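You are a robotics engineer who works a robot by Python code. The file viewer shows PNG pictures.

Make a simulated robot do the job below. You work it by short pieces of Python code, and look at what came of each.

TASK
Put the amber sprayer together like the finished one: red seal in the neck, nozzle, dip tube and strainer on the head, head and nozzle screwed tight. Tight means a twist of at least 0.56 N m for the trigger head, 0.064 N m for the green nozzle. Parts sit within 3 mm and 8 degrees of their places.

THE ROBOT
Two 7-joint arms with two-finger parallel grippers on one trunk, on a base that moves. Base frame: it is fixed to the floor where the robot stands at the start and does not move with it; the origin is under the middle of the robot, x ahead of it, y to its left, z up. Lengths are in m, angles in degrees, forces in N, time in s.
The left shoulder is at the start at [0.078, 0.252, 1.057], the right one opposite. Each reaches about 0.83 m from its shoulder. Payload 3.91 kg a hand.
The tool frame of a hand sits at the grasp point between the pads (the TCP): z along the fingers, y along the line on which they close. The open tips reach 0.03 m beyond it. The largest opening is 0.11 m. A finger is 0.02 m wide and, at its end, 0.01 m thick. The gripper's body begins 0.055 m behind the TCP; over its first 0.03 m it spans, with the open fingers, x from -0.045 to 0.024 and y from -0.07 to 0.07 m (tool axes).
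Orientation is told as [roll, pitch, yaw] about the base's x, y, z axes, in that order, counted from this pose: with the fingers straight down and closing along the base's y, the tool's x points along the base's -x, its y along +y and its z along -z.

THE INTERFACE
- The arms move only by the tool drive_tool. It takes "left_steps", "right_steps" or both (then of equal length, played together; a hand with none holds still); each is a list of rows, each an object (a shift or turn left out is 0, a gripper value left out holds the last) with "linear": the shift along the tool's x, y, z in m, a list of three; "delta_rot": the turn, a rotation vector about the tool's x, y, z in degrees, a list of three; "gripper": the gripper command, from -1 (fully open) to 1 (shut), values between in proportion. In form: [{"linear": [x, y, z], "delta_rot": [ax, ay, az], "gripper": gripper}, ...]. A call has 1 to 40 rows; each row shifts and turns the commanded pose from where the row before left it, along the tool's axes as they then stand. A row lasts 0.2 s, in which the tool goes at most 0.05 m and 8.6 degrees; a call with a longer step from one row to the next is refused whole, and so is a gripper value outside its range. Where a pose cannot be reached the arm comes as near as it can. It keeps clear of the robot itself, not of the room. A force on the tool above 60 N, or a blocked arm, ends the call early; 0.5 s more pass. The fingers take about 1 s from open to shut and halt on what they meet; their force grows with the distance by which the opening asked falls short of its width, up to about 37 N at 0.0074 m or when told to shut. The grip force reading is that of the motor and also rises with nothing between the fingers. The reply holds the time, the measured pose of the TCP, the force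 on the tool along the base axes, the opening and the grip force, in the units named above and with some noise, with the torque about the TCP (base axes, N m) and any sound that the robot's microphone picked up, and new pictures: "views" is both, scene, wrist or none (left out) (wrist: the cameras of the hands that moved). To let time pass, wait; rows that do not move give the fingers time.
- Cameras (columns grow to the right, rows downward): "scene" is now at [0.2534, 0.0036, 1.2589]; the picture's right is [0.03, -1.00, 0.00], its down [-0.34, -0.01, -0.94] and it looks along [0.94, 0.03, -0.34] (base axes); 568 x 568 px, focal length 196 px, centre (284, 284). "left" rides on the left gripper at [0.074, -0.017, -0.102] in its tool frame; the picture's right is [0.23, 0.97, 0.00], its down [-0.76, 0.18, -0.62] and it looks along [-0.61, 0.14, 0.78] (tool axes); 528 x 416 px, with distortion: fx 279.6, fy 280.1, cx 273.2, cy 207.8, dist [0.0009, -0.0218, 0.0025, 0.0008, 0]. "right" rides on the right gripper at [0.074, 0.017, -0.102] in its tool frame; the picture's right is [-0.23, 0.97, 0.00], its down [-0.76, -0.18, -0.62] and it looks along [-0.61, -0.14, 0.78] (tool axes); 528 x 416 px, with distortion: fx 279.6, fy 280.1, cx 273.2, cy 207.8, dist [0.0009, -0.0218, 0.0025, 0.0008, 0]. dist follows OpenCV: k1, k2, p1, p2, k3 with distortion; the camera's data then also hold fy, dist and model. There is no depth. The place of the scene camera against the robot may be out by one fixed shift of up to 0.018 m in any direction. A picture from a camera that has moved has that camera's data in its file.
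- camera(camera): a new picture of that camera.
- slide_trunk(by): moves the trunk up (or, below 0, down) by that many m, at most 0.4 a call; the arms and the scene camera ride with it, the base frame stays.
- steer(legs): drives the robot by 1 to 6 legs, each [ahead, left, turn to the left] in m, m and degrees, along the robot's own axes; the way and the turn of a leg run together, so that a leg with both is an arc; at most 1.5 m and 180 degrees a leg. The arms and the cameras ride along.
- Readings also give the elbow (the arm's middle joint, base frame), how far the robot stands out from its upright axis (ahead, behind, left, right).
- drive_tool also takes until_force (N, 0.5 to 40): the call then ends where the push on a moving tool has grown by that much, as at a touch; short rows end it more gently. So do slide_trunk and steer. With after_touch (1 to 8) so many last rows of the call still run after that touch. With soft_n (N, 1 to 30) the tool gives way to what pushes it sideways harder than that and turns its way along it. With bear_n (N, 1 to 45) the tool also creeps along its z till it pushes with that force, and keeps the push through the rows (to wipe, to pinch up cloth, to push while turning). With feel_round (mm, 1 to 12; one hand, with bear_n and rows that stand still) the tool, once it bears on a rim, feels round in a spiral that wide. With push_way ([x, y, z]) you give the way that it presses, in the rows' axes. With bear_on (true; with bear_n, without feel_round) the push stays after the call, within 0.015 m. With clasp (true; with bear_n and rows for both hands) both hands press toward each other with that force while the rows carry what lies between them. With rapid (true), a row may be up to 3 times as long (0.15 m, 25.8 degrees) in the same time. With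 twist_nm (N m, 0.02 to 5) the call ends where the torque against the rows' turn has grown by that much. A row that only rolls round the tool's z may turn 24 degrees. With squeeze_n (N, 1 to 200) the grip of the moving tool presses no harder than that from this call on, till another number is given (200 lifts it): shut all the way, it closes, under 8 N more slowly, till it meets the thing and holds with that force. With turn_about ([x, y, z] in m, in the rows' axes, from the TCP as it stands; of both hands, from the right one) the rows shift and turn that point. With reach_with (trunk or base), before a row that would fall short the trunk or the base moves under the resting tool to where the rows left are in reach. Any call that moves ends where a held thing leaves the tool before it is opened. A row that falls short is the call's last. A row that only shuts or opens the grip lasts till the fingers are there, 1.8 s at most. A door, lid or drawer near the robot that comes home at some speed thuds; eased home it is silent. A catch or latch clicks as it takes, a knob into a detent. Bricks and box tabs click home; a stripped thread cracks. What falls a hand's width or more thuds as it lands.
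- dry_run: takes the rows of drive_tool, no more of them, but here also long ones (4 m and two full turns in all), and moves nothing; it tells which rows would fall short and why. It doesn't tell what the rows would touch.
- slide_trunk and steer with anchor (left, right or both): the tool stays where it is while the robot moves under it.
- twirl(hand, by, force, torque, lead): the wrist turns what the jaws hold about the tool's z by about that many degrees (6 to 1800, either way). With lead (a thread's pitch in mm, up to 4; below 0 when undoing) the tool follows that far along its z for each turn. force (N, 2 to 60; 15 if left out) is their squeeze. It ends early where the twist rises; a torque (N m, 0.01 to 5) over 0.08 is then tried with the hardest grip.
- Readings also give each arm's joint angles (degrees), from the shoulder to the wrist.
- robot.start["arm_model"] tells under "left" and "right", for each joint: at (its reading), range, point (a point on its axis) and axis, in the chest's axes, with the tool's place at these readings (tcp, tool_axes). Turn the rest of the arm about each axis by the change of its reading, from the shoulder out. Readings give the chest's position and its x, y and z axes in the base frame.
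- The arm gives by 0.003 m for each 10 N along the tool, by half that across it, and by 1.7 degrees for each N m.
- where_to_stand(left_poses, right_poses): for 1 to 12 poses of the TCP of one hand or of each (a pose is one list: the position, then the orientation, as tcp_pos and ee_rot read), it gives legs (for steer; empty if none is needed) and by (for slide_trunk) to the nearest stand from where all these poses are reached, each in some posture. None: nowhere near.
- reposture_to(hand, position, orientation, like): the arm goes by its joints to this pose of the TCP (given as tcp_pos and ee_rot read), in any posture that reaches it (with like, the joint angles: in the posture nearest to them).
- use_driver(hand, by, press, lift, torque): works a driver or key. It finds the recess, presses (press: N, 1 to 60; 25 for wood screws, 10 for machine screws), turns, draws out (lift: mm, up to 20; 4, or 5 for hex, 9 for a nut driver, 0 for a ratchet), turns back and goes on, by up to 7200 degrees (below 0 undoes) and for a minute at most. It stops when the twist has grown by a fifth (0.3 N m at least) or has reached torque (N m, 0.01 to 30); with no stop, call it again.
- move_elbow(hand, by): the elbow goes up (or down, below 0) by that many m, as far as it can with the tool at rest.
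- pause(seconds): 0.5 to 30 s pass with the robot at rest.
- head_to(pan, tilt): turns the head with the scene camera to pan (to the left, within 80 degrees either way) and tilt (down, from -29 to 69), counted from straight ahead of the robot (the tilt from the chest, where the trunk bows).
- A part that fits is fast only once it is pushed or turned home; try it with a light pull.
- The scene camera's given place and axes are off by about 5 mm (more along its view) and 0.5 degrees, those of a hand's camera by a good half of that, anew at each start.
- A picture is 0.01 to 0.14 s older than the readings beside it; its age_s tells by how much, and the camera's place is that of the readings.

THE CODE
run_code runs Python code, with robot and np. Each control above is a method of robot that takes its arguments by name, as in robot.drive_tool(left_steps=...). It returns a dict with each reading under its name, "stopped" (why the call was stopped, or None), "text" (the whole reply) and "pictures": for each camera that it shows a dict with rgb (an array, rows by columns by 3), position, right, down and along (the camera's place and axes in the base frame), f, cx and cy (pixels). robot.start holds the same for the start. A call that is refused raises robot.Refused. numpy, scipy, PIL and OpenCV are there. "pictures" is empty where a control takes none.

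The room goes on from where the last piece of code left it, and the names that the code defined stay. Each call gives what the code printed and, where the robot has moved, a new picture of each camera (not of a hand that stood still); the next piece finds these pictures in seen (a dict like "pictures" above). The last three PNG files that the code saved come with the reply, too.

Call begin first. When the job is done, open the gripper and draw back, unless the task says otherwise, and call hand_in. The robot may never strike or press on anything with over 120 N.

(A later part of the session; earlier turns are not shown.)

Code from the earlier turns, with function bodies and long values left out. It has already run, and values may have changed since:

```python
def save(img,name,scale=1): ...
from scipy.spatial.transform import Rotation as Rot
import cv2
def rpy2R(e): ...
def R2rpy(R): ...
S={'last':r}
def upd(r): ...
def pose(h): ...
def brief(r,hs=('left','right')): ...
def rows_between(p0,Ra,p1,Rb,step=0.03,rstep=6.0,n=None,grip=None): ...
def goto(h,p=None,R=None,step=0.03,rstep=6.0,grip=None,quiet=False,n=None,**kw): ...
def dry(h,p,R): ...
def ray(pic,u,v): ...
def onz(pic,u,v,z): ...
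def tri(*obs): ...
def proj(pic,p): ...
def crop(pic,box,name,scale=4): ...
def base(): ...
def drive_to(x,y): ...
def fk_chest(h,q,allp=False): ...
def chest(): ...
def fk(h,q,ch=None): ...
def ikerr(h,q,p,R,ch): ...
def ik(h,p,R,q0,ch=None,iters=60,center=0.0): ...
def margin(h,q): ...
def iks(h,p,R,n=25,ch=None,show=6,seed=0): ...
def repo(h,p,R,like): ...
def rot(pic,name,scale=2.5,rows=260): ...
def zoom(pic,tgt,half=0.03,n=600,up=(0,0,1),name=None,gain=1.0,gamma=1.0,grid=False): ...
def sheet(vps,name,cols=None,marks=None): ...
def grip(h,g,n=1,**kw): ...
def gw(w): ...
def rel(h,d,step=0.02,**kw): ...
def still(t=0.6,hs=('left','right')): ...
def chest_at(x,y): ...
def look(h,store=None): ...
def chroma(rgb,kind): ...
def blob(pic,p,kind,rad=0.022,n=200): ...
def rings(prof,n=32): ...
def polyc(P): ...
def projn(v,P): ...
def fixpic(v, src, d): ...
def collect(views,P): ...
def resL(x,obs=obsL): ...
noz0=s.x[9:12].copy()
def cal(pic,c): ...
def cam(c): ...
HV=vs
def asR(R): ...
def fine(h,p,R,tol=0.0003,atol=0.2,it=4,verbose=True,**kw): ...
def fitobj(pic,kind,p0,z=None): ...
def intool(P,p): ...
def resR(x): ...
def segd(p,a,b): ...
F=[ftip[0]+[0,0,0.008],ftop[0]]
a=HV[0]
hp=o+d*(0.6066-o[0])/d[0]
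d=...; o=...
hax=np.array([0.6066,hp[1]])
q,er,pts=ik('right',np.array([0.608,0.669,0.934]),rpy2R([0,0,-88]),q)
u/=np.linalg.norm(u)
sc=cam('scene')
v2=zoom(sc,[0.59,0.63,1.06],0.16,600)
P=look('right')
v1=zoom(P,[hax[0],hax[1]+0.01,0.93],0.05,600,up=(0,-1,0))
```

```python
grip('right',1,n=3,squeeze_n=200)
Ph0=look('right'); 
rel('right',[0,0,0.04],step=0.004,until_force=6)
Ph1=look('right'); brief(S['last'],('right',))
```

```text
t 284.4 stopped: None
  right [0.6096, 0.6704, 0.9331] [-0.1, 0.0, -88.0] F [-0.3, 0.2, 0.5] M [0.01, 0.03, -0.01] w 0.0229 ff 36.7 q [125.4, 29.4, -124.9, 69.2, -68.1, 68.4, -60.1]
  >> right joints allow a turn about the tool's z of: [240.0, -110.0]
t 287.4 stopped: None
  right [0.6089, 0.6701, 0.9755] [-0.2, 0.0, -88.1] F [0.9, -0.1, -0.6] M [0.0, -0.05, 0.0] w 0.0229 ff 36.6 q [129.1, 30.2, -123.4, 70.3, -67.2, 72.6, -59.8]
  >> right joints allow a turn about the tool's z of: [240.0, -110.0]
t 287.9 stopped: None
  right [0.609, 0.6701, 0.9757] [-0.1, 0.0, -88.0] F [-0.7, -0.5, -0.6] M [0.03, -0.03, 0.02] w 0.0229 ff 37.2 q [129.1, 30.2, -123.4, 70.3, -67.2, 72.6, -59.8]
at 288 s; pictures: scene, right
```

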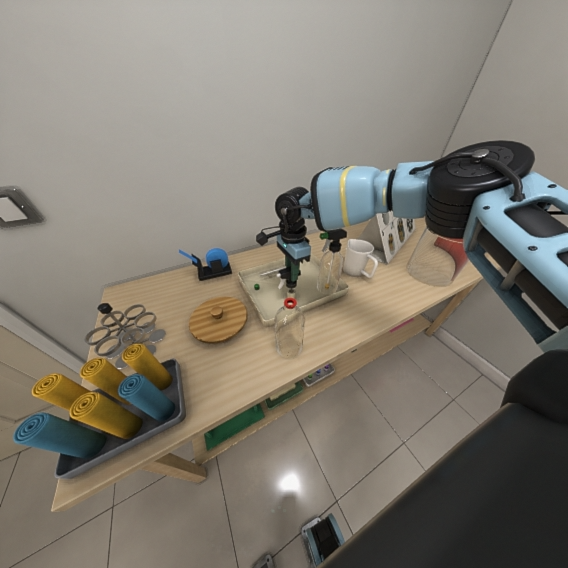

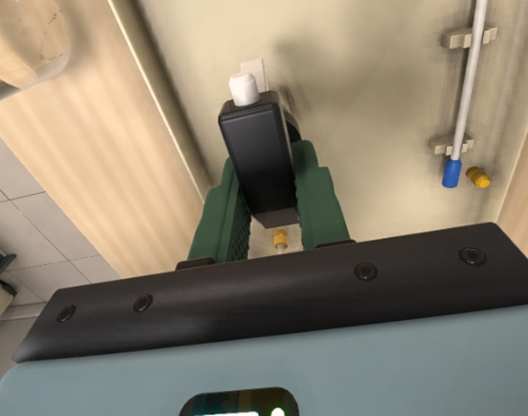

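```python
goto('right',[0.607,0.70,1.06],[0,0,-88],step=0.015,quiet=True)
goto('right',[0.58,0.70,1.22],[0,0,-88],step=0.025)
RH=np.array([[0,1,0],[0,0,1],[1,0,0.]])  # columns: x up, y ahead, z left
def Rz(a): return Rot.from_euler('z',a,degrees=True).as_matrix()
def Rx(a): return Rot.from_euler('x',a,degrees=True).as_matrix()
def Ry(a): return Rot.from_euler('y',a,degrees=True).as_matrix()
print(RH,np.linalg.det(RH),R2rpy(RH))
ch=chest_at(0.0,0.70)
for p in([0.50,0.66,1.14],[0.50,0.72,1.14]):
    for yaw in(0,-20):
        print(p,yaw);iks('right',p,Rz(yaw)@RH,ch=ch,show=3,n=14)
print('left');iks('left',[0.50,0.70,1.22],[0,0,90],ch=ch,show=3,n=14);
```

```text
t 291.5 stopped: None
  right [0.5786, 0.7032, 1.2199] [-0.2, 0.0, -88.0] F [0.6, -0.6, -0.4] M [-0.03, 0.02, 0.0] w 0.0229 ff 36.6 q [147.1, 25.8, -114.7, 63.4, -58.6, 97.8, -59.4]
  >> right joints allow a turn about the tool's z of: [240.0, -110.0]
solution.py:74: UserWarning: Gimbal lock detected. Setting third angle to zero since it is not possible to uniquely determine all angles.
[[0. 1. 0.]
 [0. 0. 1.]
 [1. 0. 0.]] 1.0 [90. 90.  0.]
[0.5, 0.66, 1.14] 0
  m43 [ 87.  42. -64. 101. -31.  39. -71.] elbow [0.29 0.25 1.09]
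  m43 [ 74.  34. -44. 101. -53.  48. -56.] elbow [0.29 0.28 1.02]
  m41 [ 67.  26. -32. 101. 115. -57. 131.] elbow [0.28 0.31 0.99]
[0.5, 0.66, 1.14] -20
  m28 [ 95.  49. -77. 116. -53.   7. -47.] elbow [0.28 0.22 1.12]
  m28 [ 70.  39. -45. 116. -88.  28. -23.] elbow [0.26 0.25 1.02]
  m28 [ 116.   49. -103.  116. -112.  -11.   20.] elbow [0.29 0.22 1.19]
[0.5, 0.72, 1.14] 0
  m45 [ 92.  35. -70.  99. -32.  32. -71.] elbow [0.32 0.28 1.09]
  m45 [ 78.  28. -50.  99. -58.  42. -53.] elbow [0.31 0.31 1.03]
  m39 [ 70.  21. -38.  99. 110. -52. 133.] elbow [0.3  0.35 0.99]
[0.5, 0.72, 1.14] -20
  m30 [103.  40. -88. 114. -10.  -3. -87.] elbow [0.32 0.26 1.14]
  m30 [105.  40. -89. 114. -27.  -3. -69.] elbow [0.32 0.26 1.15]
  m30 [106.  40. -91. 114. -44.  -4. -51.] elbow [0.32 0.26 1.16]
left
  m13 [138.   6. -90.  68. -66. 102. -25.] elbow [0.35 0.96 1.33]
at 291 s; pictures: scene, right
```

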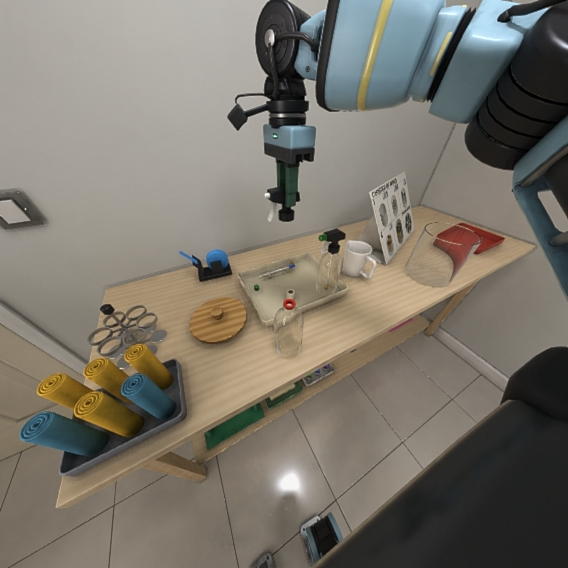

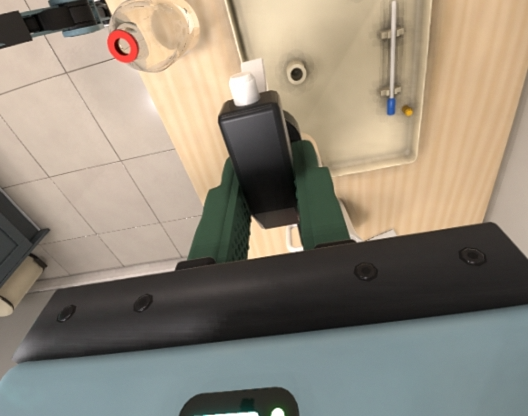

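```python
import warnings; warnings.filterwarnings('ignore')
r=upd(robot.head_to(pan=0,tilt=35)); print(r['head pan, tilt'])
print(dry('right',[0.52,0.86,1.20],RH))
goto('right',[0.52,0.86,1.20],RH); print(S['last']['right_elbow'], pose('right')[1])
CAMT={}
for h in('left','right'):
    P=look(h);t,R=P['tcp'];CAMT[h]=(R.T@(P['position']-t),R.T@np.c_[P['right'],P['down'],P['along']]);print(CAMT[h])
def viewpose(h,cpos,tgt,xdir,px=(273,110)):
    # TCP pose that puts the camera at cpos with tgt at pixel px; tool x as near xdir as can be
    cp,CR=CAMT[h]; dl=CR@np.array([(px[0]-273.2)/279.6,(px[1]-207.8)/280.1,1]);dl/=np.linalg.norm(dl)
    dw=np.array(tgt,float)-np.array(cpos,float);dw/=np.linalg.norm(dw)
    def fr(d,x):
        x=np.array(x,float);x=x-d*(x@d);x/=np.linalg.norm(x);return np.c_[x,np.cross(d,x),d]
    R=fr(dw,xdir)@fr(dl,[1,0,0]).T
    return np.array(cpos)-R@cp,R
t,R=pose('right'); col=t+R@[0,0,0.063]
for xd in([-1,0,0],[0,0,-1],[0,0,1],[1,0,0]):
    p,Rl=viewpose('left',col+[0,0.20,0.0],col,xd); print(xd,p,Rl[:,2]); iks('left',p,Rl,show=2,n=10)
```

```text
[0.1, 35.0]
every row is in reach
t 296.3 stopped: None
  right [0.5208, 0.8581, 1.1997] [46.6, 89.7, -43.5] F [-0.2, 0.1, 0.0] M [-0.02, 0.03, -0.02] w 0.0229 ff 37.4 q [105.4, 47.1, -78.6, 96.7, -12.0, 41.7, -79.1]
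  >> right joints allow a turn about the tool's z of: [300.0, -130.0]
[0.2948, 0.4601, 1.1639] [[-0.0038  1.      0.0018]
 [ 0.0036 -0.0017  1.    ]
 [ 1.      0.0038 -0.0036]]
(array([ 0.0733, -0.0157, -0.1037]), array([[ 0.2253, -0.7626, -0.6064],
       [ 0.9744,  0.1745,  0.1425],
       [-0.0028, -0.6228,  0.7824]]))
(array([ 0.07  ,  0.016 , -0.1006]), array([[-0.2152, -0.7663, -0.6054],
       [ 0.9765, -0.1715, -0.1299],
       [-0.0043, -0.6192,  0.7852]]))
[-1, 0, 0] [0.5569 0.9986 1.1919] [-0.3202 -0.9439  0.0806]
  m25 [ 81.  11. -20.  67. 123. -90.  31.] elbow [0.35 1.24 1.04]
  m20 [  83.   16.  -29.   67.  -49.   85. -152.] elbow [0.35 1.26 1.05]
[0, 0, -1] [0.5284 0.9986 1.2349] [-0.0806 -0.9439 -0.3202]
  m36 [ 91.  25. -33.  87. 112. -79. -36.] elbow [0.35 1.31 1.1 ]
  m1 [-32. 146.  53.  87.  16.  53.  91.] elbow [0.29 1.35 1.34]
[0, 0, 1] [0.5138 0.9986 1.1634] [ 0.0806 -0.9439  0.3202]
  m43 [ 62.  28. -31. 101. -45.  44. -66.] elbow [0.26 1.33 0.97]
[1, 0, 0] [0.4853 0.9986 1.2064] [ 0.3202 -0.9439 -0.0806]
  m25 [  72.   35.  -30.  119.   87.  -48. -101.] elbow [0.28 1.37 1.02]
  m25 [ 80.  44. -42. 119. -87.  37.  79.] elbow [0.28 1.4  1.07]
at 297 s; pictures: scene, right
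```

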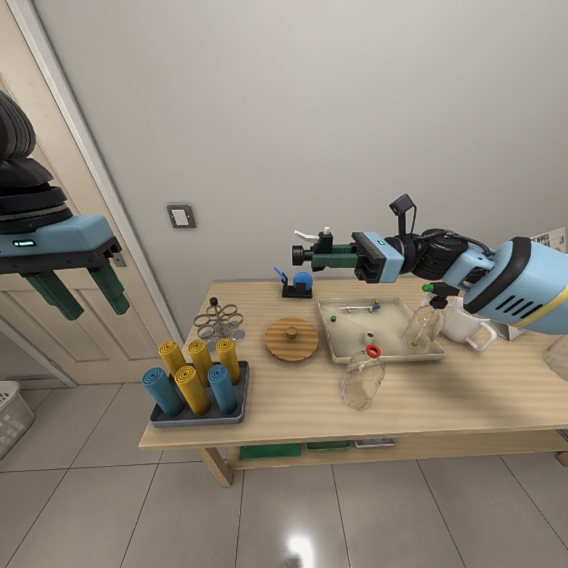

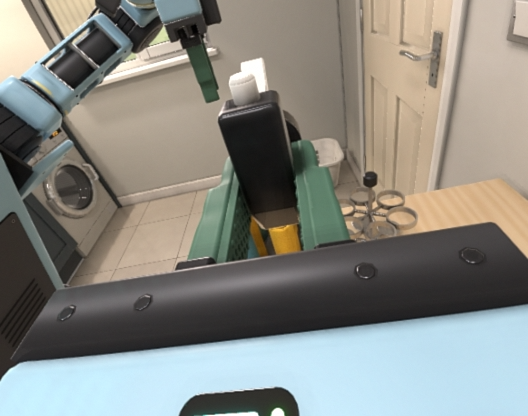

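```python
def simpath(h,p1,R1,n=12,show=True,q=None,start=None):
    p0,Ra=start or pose(h);Rb=asR(R1);dv=Rot.from_matrix(Ra.T@Rb).as_rotvec();q=S['last'][h+'_joint angles'] if q is None else q;lo=9
    for i in range(1,n+1):
        q,er,pts=ik(h,p0+(np.array(p1)-p0)*i/n,Ra@Rot.from_rotvec(dv*i/n).as_matrix(),q);lo=min(lo,pts[3][2])
    if show: print(h,'sim',np.round(q),'err',round(er,4),'elbow',np.round(pts[3],3),'lowest',round(lo,3),'wrist',np.round(pts[5],3))
    return q
r=upd(robot.steer(legs=[[-0.2,0,0]])); print(base())
t,R=pose('right'); col=t+R@[0,0,0.063]
p,Rl=viewpose('left',col+[-0.0,0.19,0.0],col,[-0.5,0,-1]); print(p,Rl[:,2])
simpath('left',p,Rl); print(dry('left',p,Rl))
goto('left',p,Rl,grip=-1)
I1=look('left'); v1=zoom(I1,col,0.05,700,gain=1.3,gamma=0.6); sheet([v1],'a.png',marks=[col])
```

```text
[-0.1961  0.937  -0.2   ]
[0.3443 0.9893 1.226 ] [-0.2153 -0.9439 -0.2504]
left sim [  85.   -1.   -3.   77.  -90.  107. -172.] err 0.1097 elbow [0.164 1.183 1.059] lowest 1.053 wrist [0.385 1.169 1.274]
left hand would fall short: row 12, 13, 14 (row 12: joint 7 at its end (1 is at the shoulder); short by 0.01 m and 4.0 degrees; another posture of the arm reaches the last pose; with reach_with the robot looks for a place from which the rows are in reach)
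t 303.1 stopped: None
  left [0.3197, 1.0282, 1.2172] [-51.6, -44.5, -32.4] F [0.9, 0.0, 0.3] M [-0.01, 0.01, 0.0] w 0.11 ff 0.1 q [83.3, 12.0, -10.9, 90.7, -88.4, 103.4, -172.5]
  >> left hand out of reach, approached as far as the arm can: row 15 (row 15: joint 7 at its end (1 is at the shoulder); short by 0.004 m and 2.0 degrees)
  >> left joints allow a turn about the tool's z of: [0.0, -340.0]
at 304 s; pictures: scene, right, left, a.png
```

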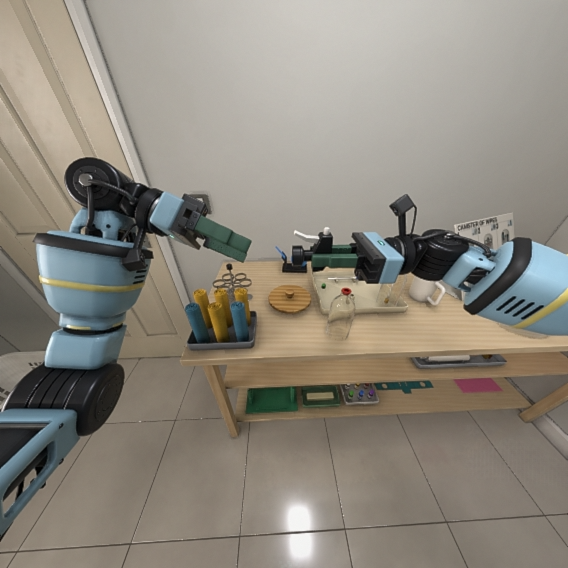

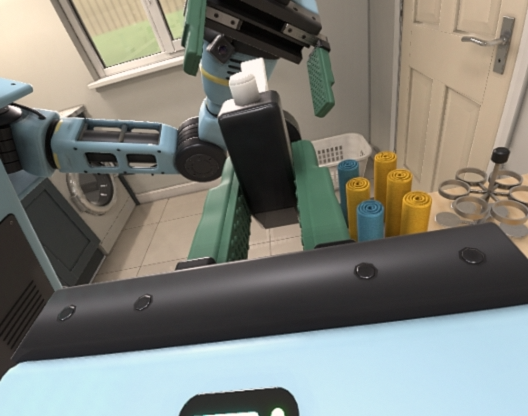

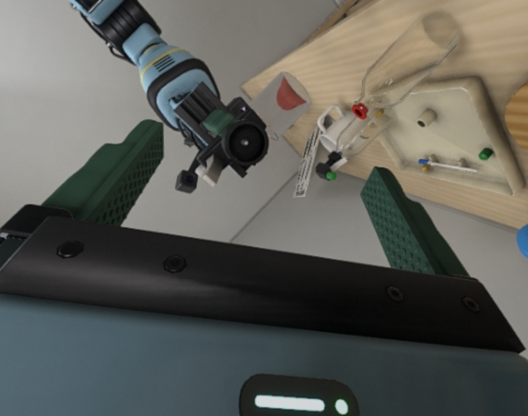

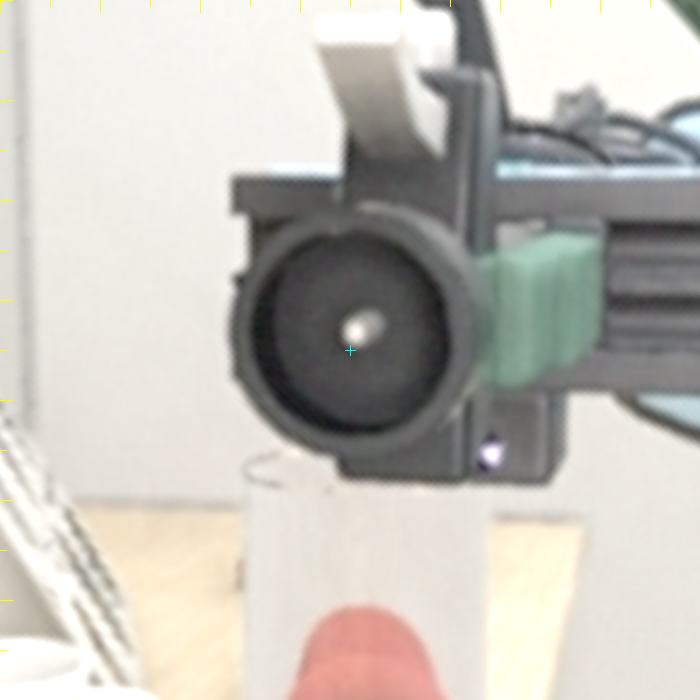

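```python
p,Rl=viewpose('left',col+[0.0,0.155,0.075],col,[-1,0,-0.1],px=(273,120)); print(p,Rl[:,2])
simpath('left',p,Rl); print(dry('left',p,Rl))
goto('left',p,Rl)
I2=look('left'); v2=zoom(I2,col,0.05,700,gain=1.3,gamma=0.6); sheet([v1,v2],'a.png',marks=[col])
```

```text
[0.3541 0.967  1.2151] [-0.3558 -0.8645 -0.3549]
left sim [  93.    3.  -16.   62.  -82.  107. -138.] err 0.0 elbow [0.177 1.194 1.106] lowest 1.059 wrist [0.422 1.131 1.283]
every row is in reach
t 305.8 stopped: None
  left [0.3561, 0.9662, 1.2153] [-69.4, 4.7, -20.4] F [0.3, -0.2, 0.8] M [0.0, -0.01, -0.02] w 0.11 ff 0.0 q [95.1, 6.5, -23.6, 60.7, -74.7, 102.8, -139.1]
  >> left joints allow a turn about the tool's z of: [30.0, -320.0]
at 306 s; pictures: scene, left, a.png
```

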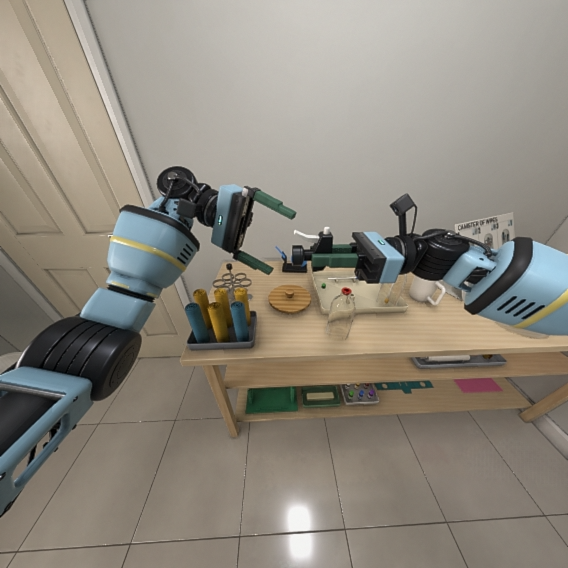

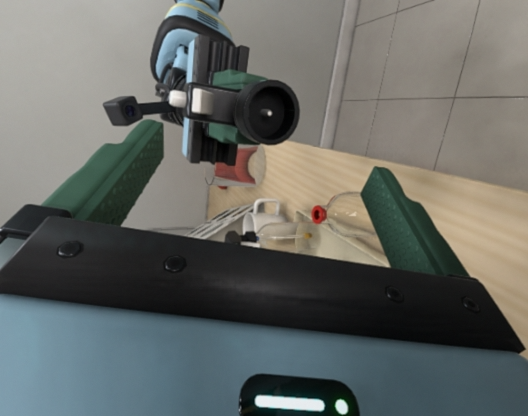

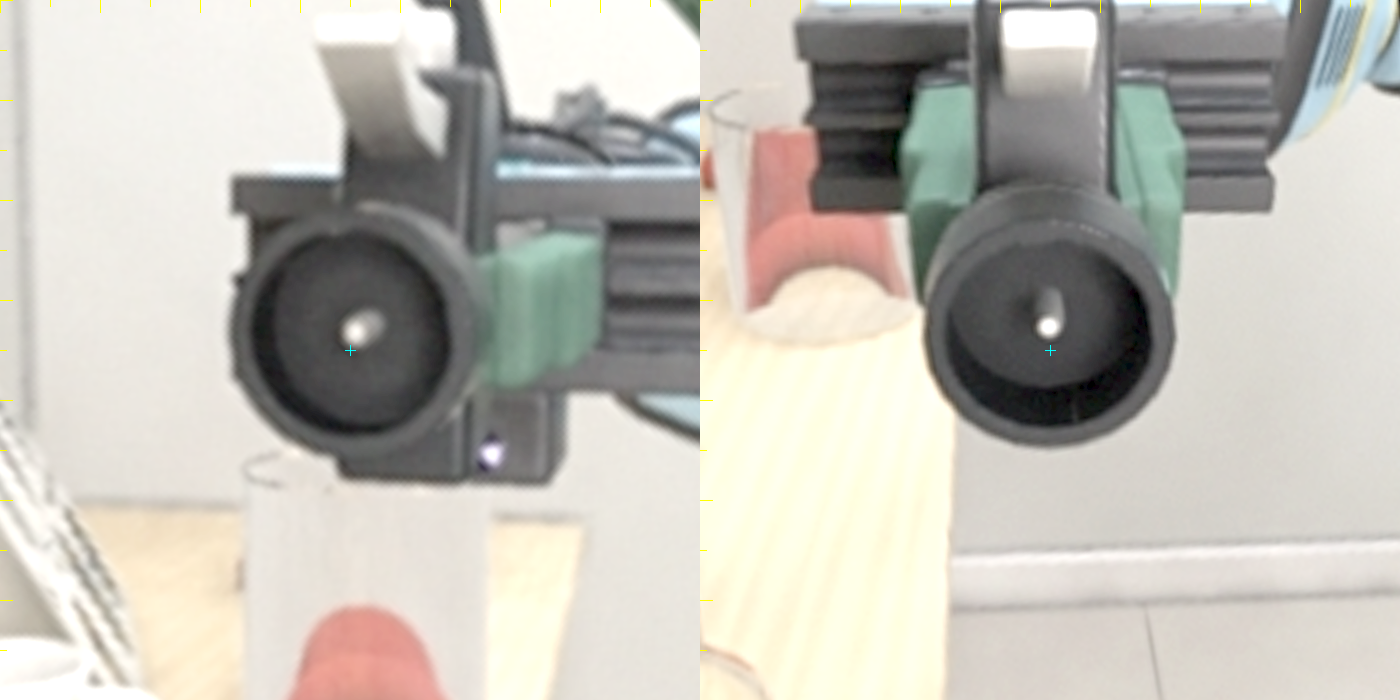

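```python
b=base()
goto('left',[b[0]+0.50,b[1]+0.22,1.18],[-20,0,0],quiet=True)
goto('left',[b[0]+0.48,b[1]+0.22,1.16],[0,0,60],quiet=True,grip=gw(0.036))
goto('right',[b[0]+0.42,b[1]-0.16,1.24],RH); 
r=upd(robot.move_elbow(hand='right',by=0.08)); print(r['right_elbow'])
r=upd(robot.move_elbow(hand='left',by=0.08)); print(r['left_elbow']); brief(r)
```

```text
t 312.8 stopped: None
  right [0.2253, 0.7775, 1.2386] [26.7, 89.6, -63.5] F [0.2, 0.2, -0.2] M [-0.01, -0.02, 0.0] w 0.0229 ff 37.2 q [106.0, 68.4, -73.1, 116.0, -9.4, 43.6, -73.3]
  >> right joints allow a turn about the tool's z of: [280.0, -150.0]
[-0.01, 0.3872, 1.257]
[0.0745, 1.3815, 1.3484]
t 316.0 stopped: None
  left [0.2828, 1.1573, 1.1612] [0.1, 0.2, 60.1] F [-0.4, 0.2, 1.0] M [0.01, 0.02, 0.01] w 0.0355 ff 0.0 q [147.1, 40.5, -113.9, 98.4, -62.6, 88.2, -68.2]
  right [0.2259, 0.7761, 1.2383] [10.7, 89.9, -79.2] F [0.6, -0.2, -0.7] M [0.03, 0.0, 0.02] w 0.0229 ff 37.3 q [136.9, 67.1, -114.0, 115.4, 12.8, 44.3, -94.9]
at 316 s; pictures: scene, right, left
```

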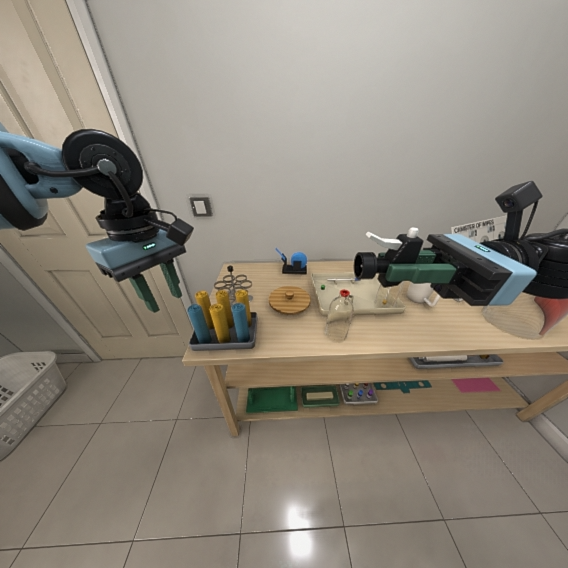

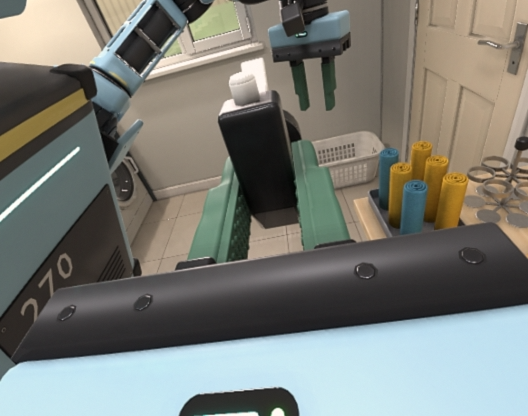

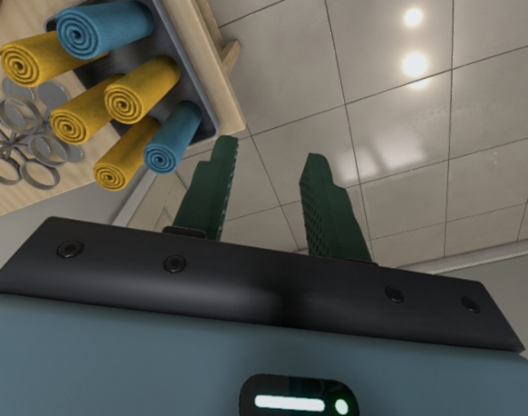

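```python
r=upd(robot.steer(legs=[drive_to(-0.196,0.78)]))
r=upd(robot.steer(legs=[drive_to(0.10,0.78)])); print(base())
goto('left',[0.64,0.90,1.12],[0,0,170],quiet=True,rstep=8)
simpath('left',[0.70,0.765,0.96],[0,0,268])
goto('left',[0.69,0.80,1.05],[0,0,268],quiet=True,rstep=8)
goto('left',[noz0[0],noz0[1],0.935],[0,0,268],step=0.015); print(S['last']['left_elbow'])
P=look('left'); pz=fitobj(P,'green',noz0); print(pz,intool(P,pz)*1000)
sheet([zoom(P,pz+[0,0,0.01],0.03,600,up=(0,-1,0))],'a.png')
```

```text
[ 0.0962  0.7817 -0.2   ]
left sim [ 126.  -13. -141.   44.  -38.   68.  128.] err 0.0 elbow [0.461 0.938 1.241] lowest 1.241 wrist [0.7   0.765 1.15 ]
t 329.4 stopped: None
  left [0.6981, 0.7647, 0.9347] [0.1, 0.1, -92.4] F [0.4, 0.0, -0.2] M [0.0, 0.0, 0.02] w 0.0355 ff 0.0 q [117.3, -8.8, -123.7, 42.4, -59.4, 72.2, 132.4]
  >> left joints allow a turn about the tool's z of: [300.0, -40.0]
[0.4689, 0.9566, 1.2055]
[0.7005 0.7596 0.8547] [-6.0003  2.9433 79.9917]
at 330 s; pictures: scene, right, left, a.png
```

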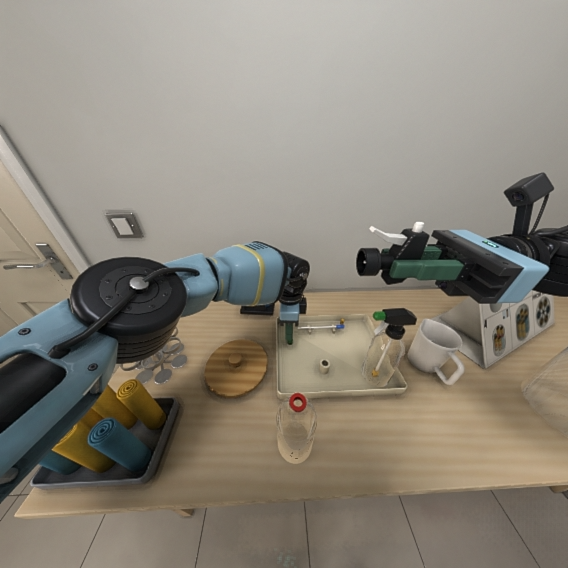

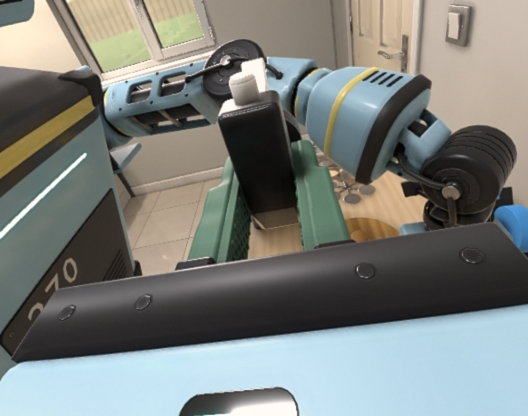

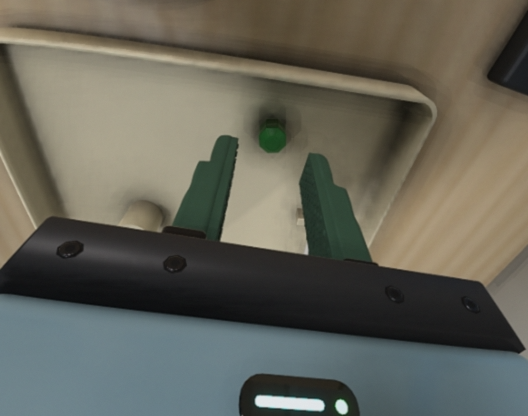

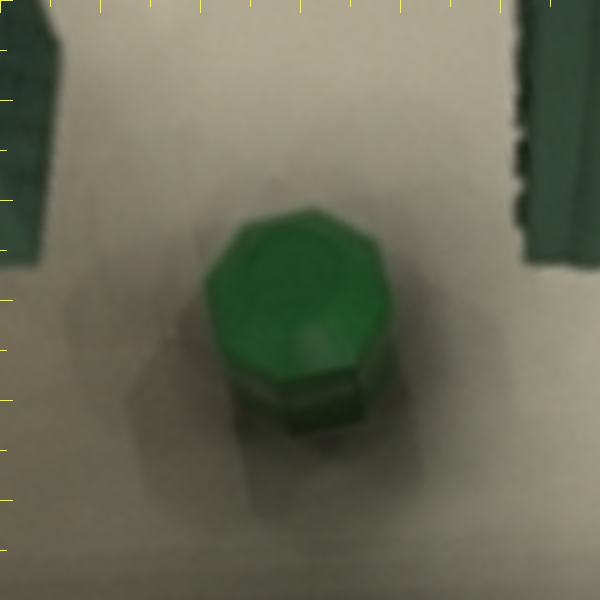

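```python
goto('left',[pz[0],pz[1],0.905],[0,0,283],step=0.01)
P=look('left'); pz=fitobj(P,'green',noz0); print(pz,intool(P,pz)*1000)
t,R=P['tcp']
rel('left',[pz[0]-t[0],pz[1]-t[1],0.888-t[2]],step=0.004,until_force=3)
P=look('left'); pz=fitobj(P,'green',noz0); print(pz,intool(P,pz)*1000)
sheet([zoom(P,pz+[0,0,0.01],0.03,600,up=(0,-1,0))],'a.png')
```

```text
t 331.1 stopped: None
  left [0.7002, 0.7572, 0.9038] [0.2, 0.2, -76.7] F [0.1, 0.1, -0.6] M [0.01, 0.0, 0.03] w 0.0355 ff 0.0 q [114.9, -11.4, -125.5, 38.0, -58.8, 71.1, 146.7]
  >> left joints allow a turn about the tool's z of: [320.0, -30.0]
[0.7008 0.7618 0.8547] [ 3.8572  1.2945 49.4084]
t 333.1 stopped: None
  left [0.7004, 0.7605, 0.8887] [0.2, 0.1, -76.7] F [-0.4, -0.3, 0.0] M [0.03, -0.02, -0.04] w 0.0355 ff 0.0 q [113.4, -11.1, -126.0, 37.7, -59.5, 69.8, 146.3]
  >> left joints allow a turn about the tool's z of: [320.0, -30.0]
[0.7003 0.7602 0.8547] [-0.3506 -0.147  33.8959]
at 334 s; pictures: scene, left, a.png
```

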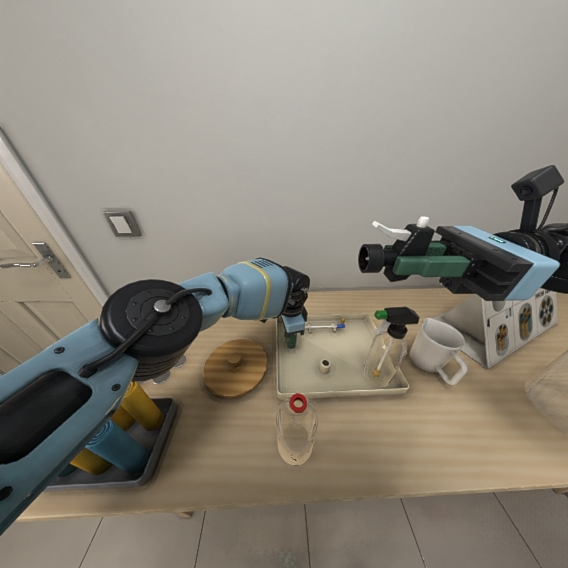

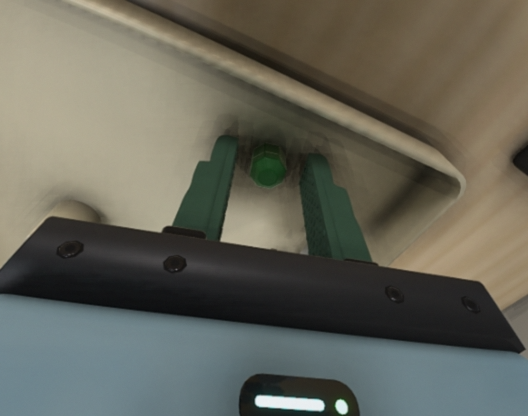

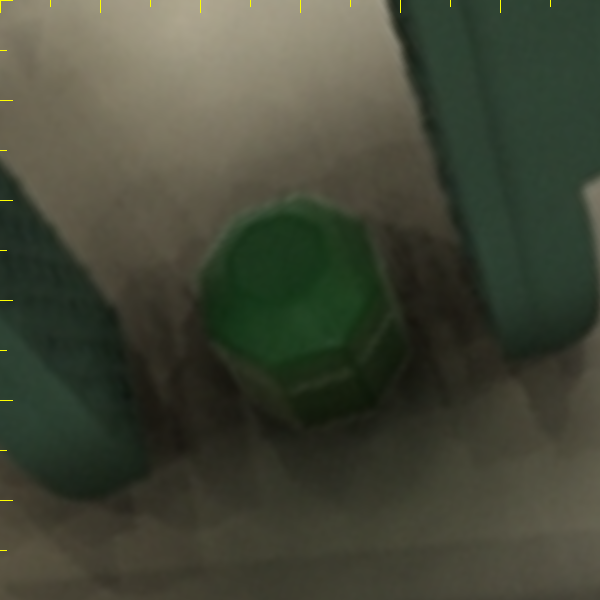

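```python
grip('left',1,n=3,squeeze_n=12)
Pn=look('left'); 
rel('left',[0,0,0.04],step=0.01,quiet=True)
Pn1=look('left'); 
goto('left',[0.62,0.90,1.14],[0,0,283])
r=upd(robot.slide_trunk(by=0.065)); brief(r); print(r['chest position'],r['trunk travel left (down, up)'])
t,R=Pn1['tcp']
sheet([zoom(Pn1,t+R@[0,0,0.022],0.025,600,up=-R[:,0],gain=1.2,gamma=0.7)],'a.png',marks=[t+R@[0,0,0.013]])
simpath('right',[0.60,0.76,1.18],RH); simpath('left',[0.60,0.765,1.30],[0,0,283])
```

```text
t 335.9 stopped: None
  left [0.7004, 0.7605, 0.8886] [0.2, 0.1, -76.7] F [-0.1, -0.1, -0.1] M [0.02, 0.01, 0.01] w 0.0174 ff 11.5 q [113.4, -11.1, -126.0, 37.7, -59.5, 69.8, 146.4]
  >> left joints allow a turn about the tool's z of: [320.0, -30.0]
t 340.4 stopped: None
  left [0.6202, 0.9004, 1.1419] [-0.2, 0.1, -77.3] F [-0.7, -1.1, 0.1] M [-0.01, 0.04, 0.01] w 0.0174 ff 11.0 q [148.9, 21.0, -119.3, 84.4, -54.2, 81.6, 154.6]
  >> left joints allow a turn about the tool's z of: [330.0, -30.0]
t 341.7 stopped: None
  left [0.6215, 0.9, 1.2033] [-0.1, 0.0, -77.2] F [0.8, 0.4, 0.7] M [0.01, 0.02, -0.01] w 0.0174 ff 11.6 q [126.6, 19.7, -109.4, 73.6, -63.2, 88.5, 152.2]
  right [0.5194, 0.6191, 1.3008] [-55.1, 89.5, -145.1] F [-0.2, -0.6, 1.0] M [-0.05, 0.02, 0.02] w 0.0229 ff 37.0 q [81.6, 60.6, -57.5, 107.5, -20.8, 49.1, -64.8]
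[0.0892, 0.7804, 1.2544] [-0.504, 0.01]
right sim [ 76.  35. -66.  89. -30.  42. -77.] err 0.0 elbow [0.376 0.361 1.143] lowest 1.143 wrist [0.6  0.57 1.18]
left sim [ 132.   -3. -104.   49.  -56.  100.  155.] err 0.0 elbow [0.394 0.984 1.42 ] lowest 1.392 wrist [0.6   0.765 1.49 ]
at 342 s; pictures: scene, right, left, a.png
```

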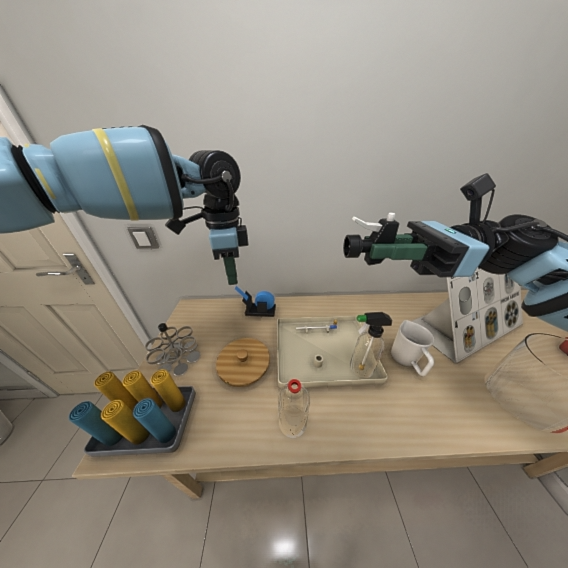

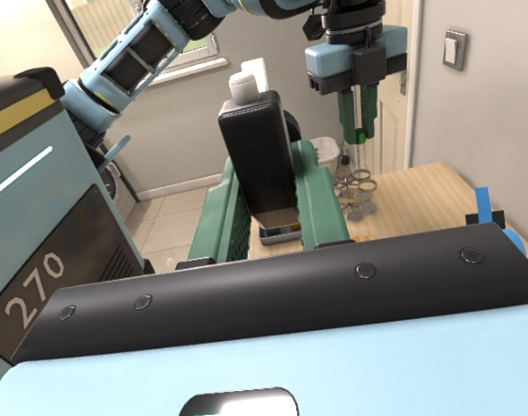

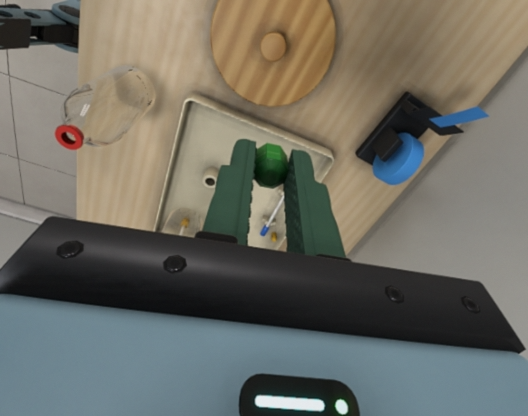

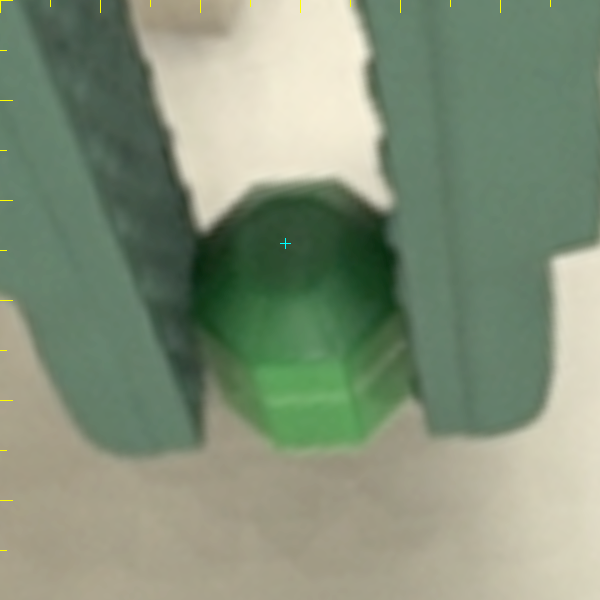

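```python
goto('left',[0.60,0.88,1.31],[0,0,275],quiet=True)
goto('right',[0.59,0.76,1.19],RH); print(S['last']['right_elbow'])
r=upd(robot.move_elbow(hand='right',by=0.05)); print(r['right_elbow'])
t,R=pose('right'); spT=np.array([0.0495,0,0.0055]); sp=t+R@spT; print(sp)
print(dry('left',sp+[0,0,0.034+0.025],[0,0,275]))
goto('left',sp+[0,0,0.034+0.025],[0,0,275],step=0.015)
def views3(tgt,half=0.035,name='a.png',marks=None,upL=(0,0,1),n=600,**kw):
    P=look('left');Q=cam('right');Q['tcp']=pose('right');C=cam('scene')
    vs=[zoom(P,tgt,half,n,up=upL,**kw),zoom(Q,tgt,half,n,**kw),zoom(C,tgt,half,n,**kw)]
    sheet(vs,name,marks=marks); return vs,P,Q
vs,P,Q=views3(sp+[0,0,0.012],marks=[sp,pose('left')[0]+pose('left')[1]@[0,0,0.034]])
```

```text
t 345.1 stopped: None
  right [0.5898, 0.7597, 1.1884] [118.9, 89.6, 29.1] F [0.4, 0.7, -1.2] M [-0.01, -0.02, -0.01] w 0.0229 ff 37.3 q [75.1, 35.3, -64.6, 91.5, -31.7, 41.3, -74.6]
  >> right joints allow a turn about the tool's z of: [310.0, -120.0]
[0.3701, 0.3568, 1.142]
[0.3782, 0.3439, 1.1954]
[0.5897 0.7654 1.238 ]
every row is in reach
t 348.1 stopped: None
  left [0.5901, 0.7646, 1.2961] [-0.1, 0.0, -84.9] F [-0.5, -0.2, -0.2] M [0.01, -0.02, 0.01] w 0.0174 ff 11.2 q [131.1, -1.6, -102.2, 52.7, -57.1, 99.4, 148.9]
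  >> left joints allow a turn about the tool's z of: [320.0, -30.0]
at 349 s; pictures: scene, right, left, a.png
```

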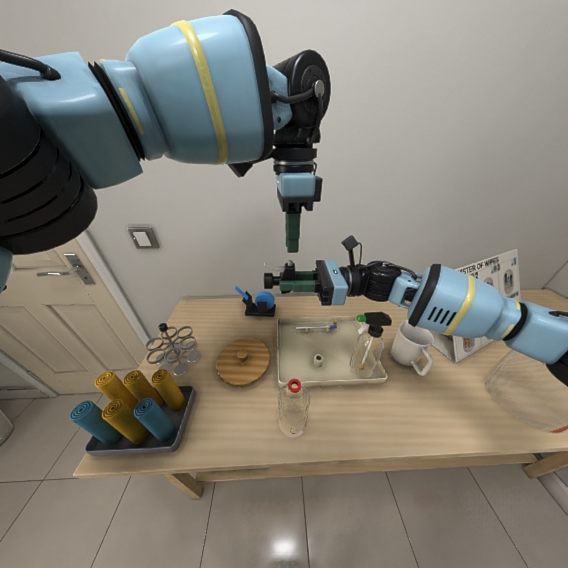

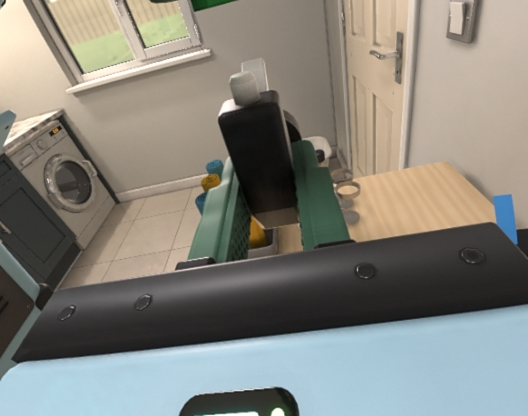

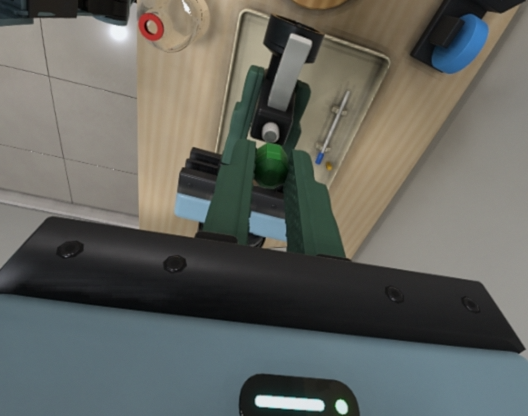

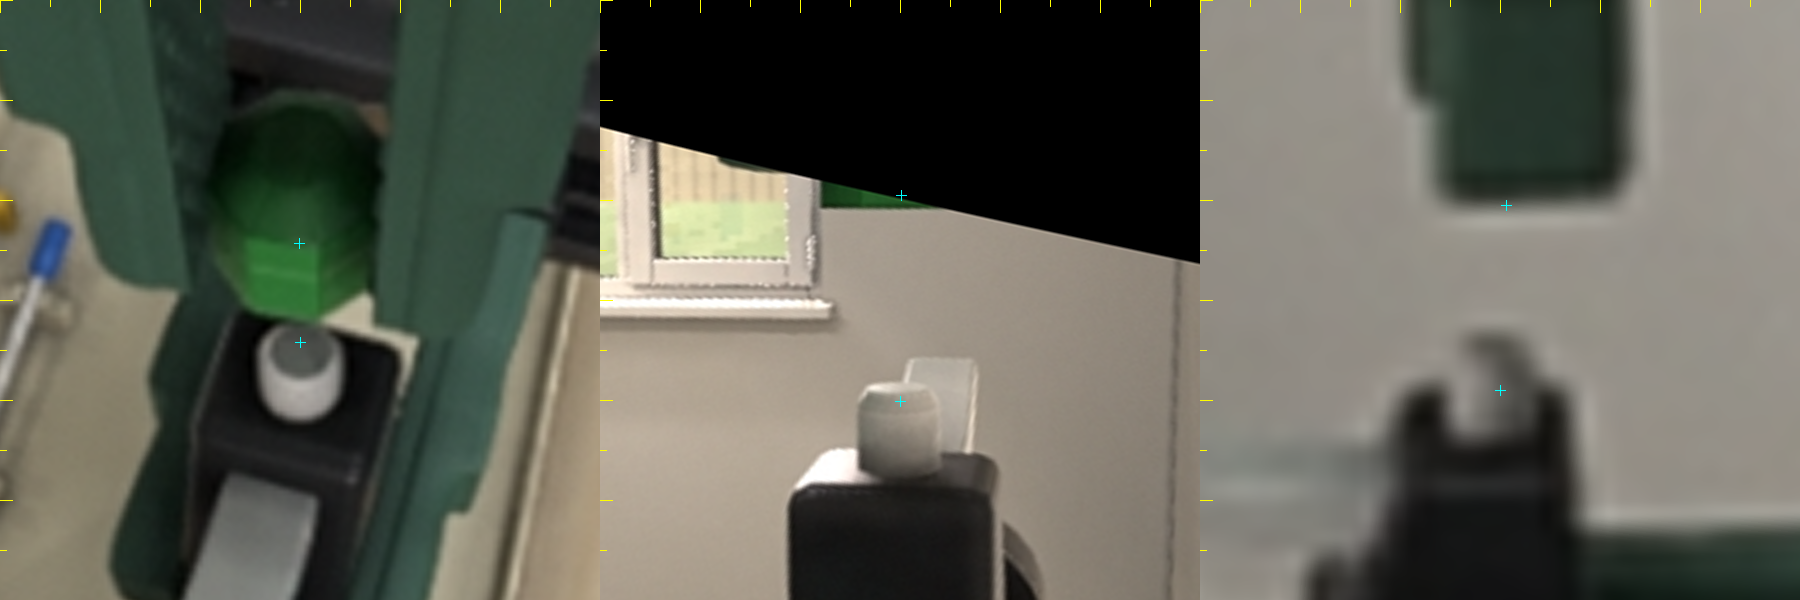

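```python
va_,vb_,_=vs
spm,e=tri((va_,301,352),(vb_,298,389)); print('spigot',spm,e)
rel('left',[0.0,0.001,-0.014],step=0.004)
vs,P,Q=views3(spm+[0,0,0.003],half=0.025,marks=[spm])
```

```text
spigot [0.5891 0.7671 1.2391] [0.00012991934995132862, 0.00012991934995129937]
t 349.8 stopped: None
  left [0.5896, 0.7666, 1.2825] [-0.1, -0.1, -84.9] F [0.3, -1.3, 1.0] M [-0.02, 0.01, 0.02] w 0.0174 ff 11.1 q [130.3, -0.4, -102.5, 55.7, -57.6, 97.4, 150.1]
  >> left joints allow a turn about the tool's z of: [320.0, -30.0]
at 350 s; pictures: scene, left, a.png
```

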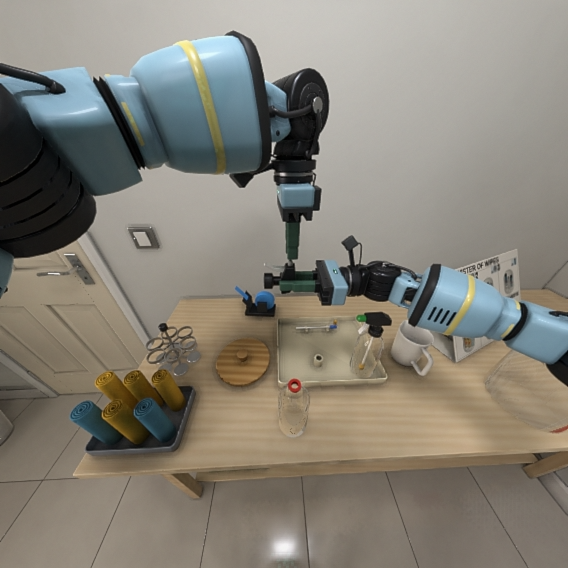

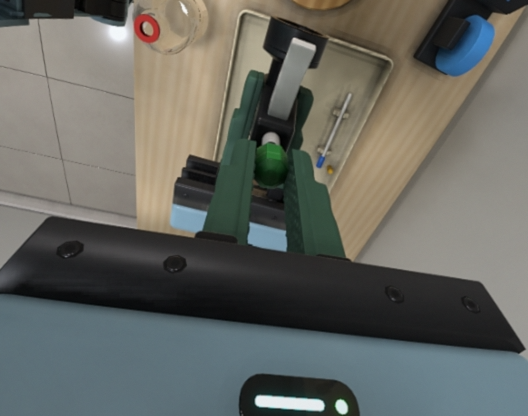

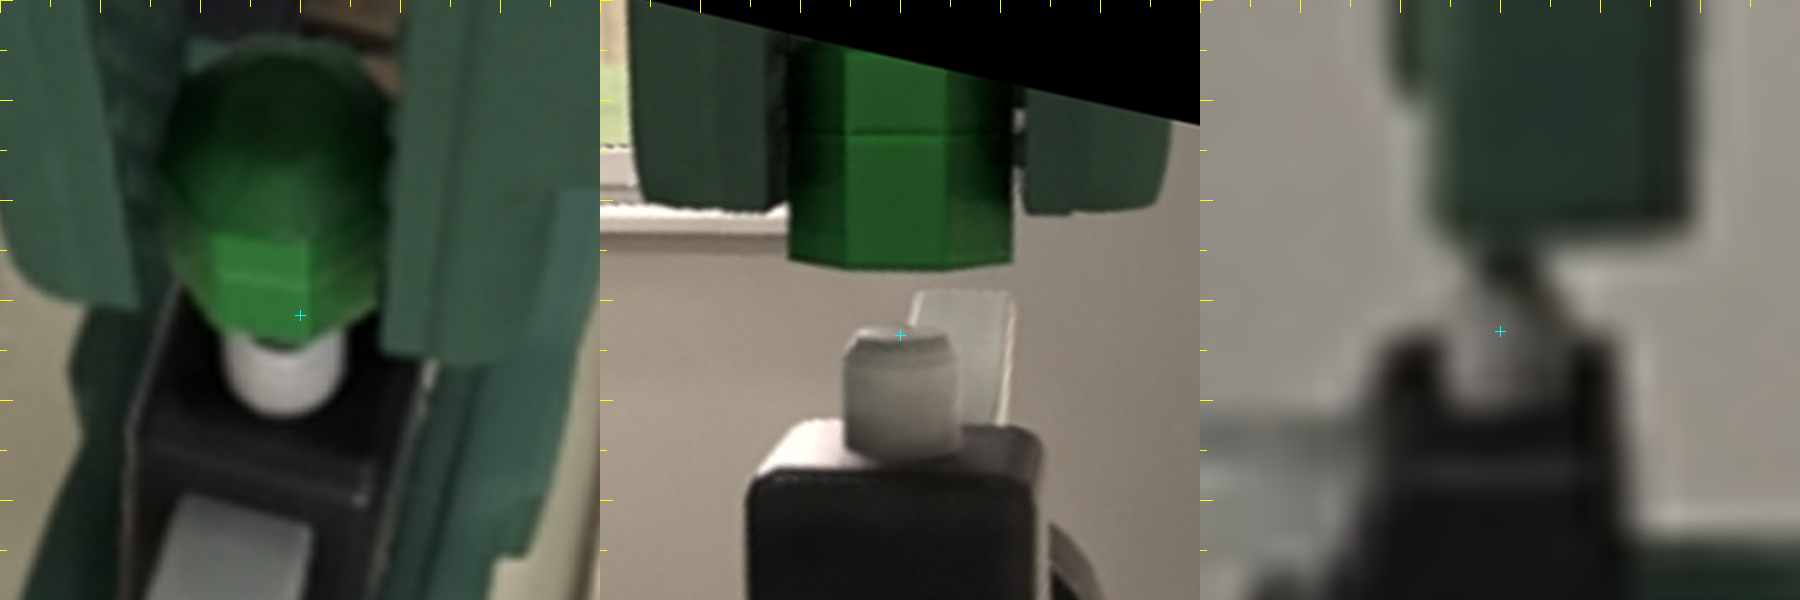

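```python
def circ(c,ax,r,n=40,ph=0,ref=None):
    ax=np.array(ax,float);ax/=np.linalg.norm(ax)
    u=np.array(ref,float) if ref is not None else np.cross(ax,[0.3,0.5,0.8]); u=u-ax*(u@ax);u/=np.linalg.norm(u);w=np.cross(ax,u)
    a=np.linspace(0,2*np.pi,n,endpoint=False)+ph;return np.array(c)+r*(np.outer(np.cos(a),u)+np.outer(np.sin(a),w))
def overlay(v,curves,col=(255,0,255)):
    w=dict(v);im=np.ascontiguousarray(v['rgb']).copy()
    for c in curves: cv2.polylines(im,[np.round(projn(v,np.array(c))*16).astype(np.int32)],True,col,1,cv2.LINE_AA,4)
    w['rgb']=im;return w
va_,vb_,_=vs
# heights from the right view, then places from the left view
zs=1.2391; o,d=ray(vb_,301,257); zn=(o+d*(0.7645-o[1])/d[1])[2]; print(zn)
t,R=P['tcp']
edge=onz(va_,262,342,zn); nc=edge-0.0089*R[:,0]; print('nozzle',nc,intool(P,nc)*1000)
sb=onz(va_,283,417,zs-0.0102); dd=(va_['position']-sb);dd[2]=0;dd/=np.linalg.norm(dd); sc_=sb-0.0049*dd; print('spigot',sc_)
cur=[circ(nc,[0,0,1],0.0096,8,np.pi/8,R[:,0]),circ(nc+[0,0,0.016],[0,0,1],0.0096,8,np.pi/8,R[:,0]),circ(sc_,[0,0,1],0.0049),circ(sc_+[0,0,0.008],[0,0,1],0.0049)]
sheet([overlay(va_,cur),overlay(vb_,cur)],'a.png'); print((sc_-nc)*1000)
```

```text
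1.2460132240457615
nozzle [0.5913 0.7646 1.246 ] [-1.6593  1.5702 36.4715]
spigot [0.5906 0.7676 1.2289]
[ -0.6166   2.9427 -17.1288]
at 350 s; pictures: a.png
```

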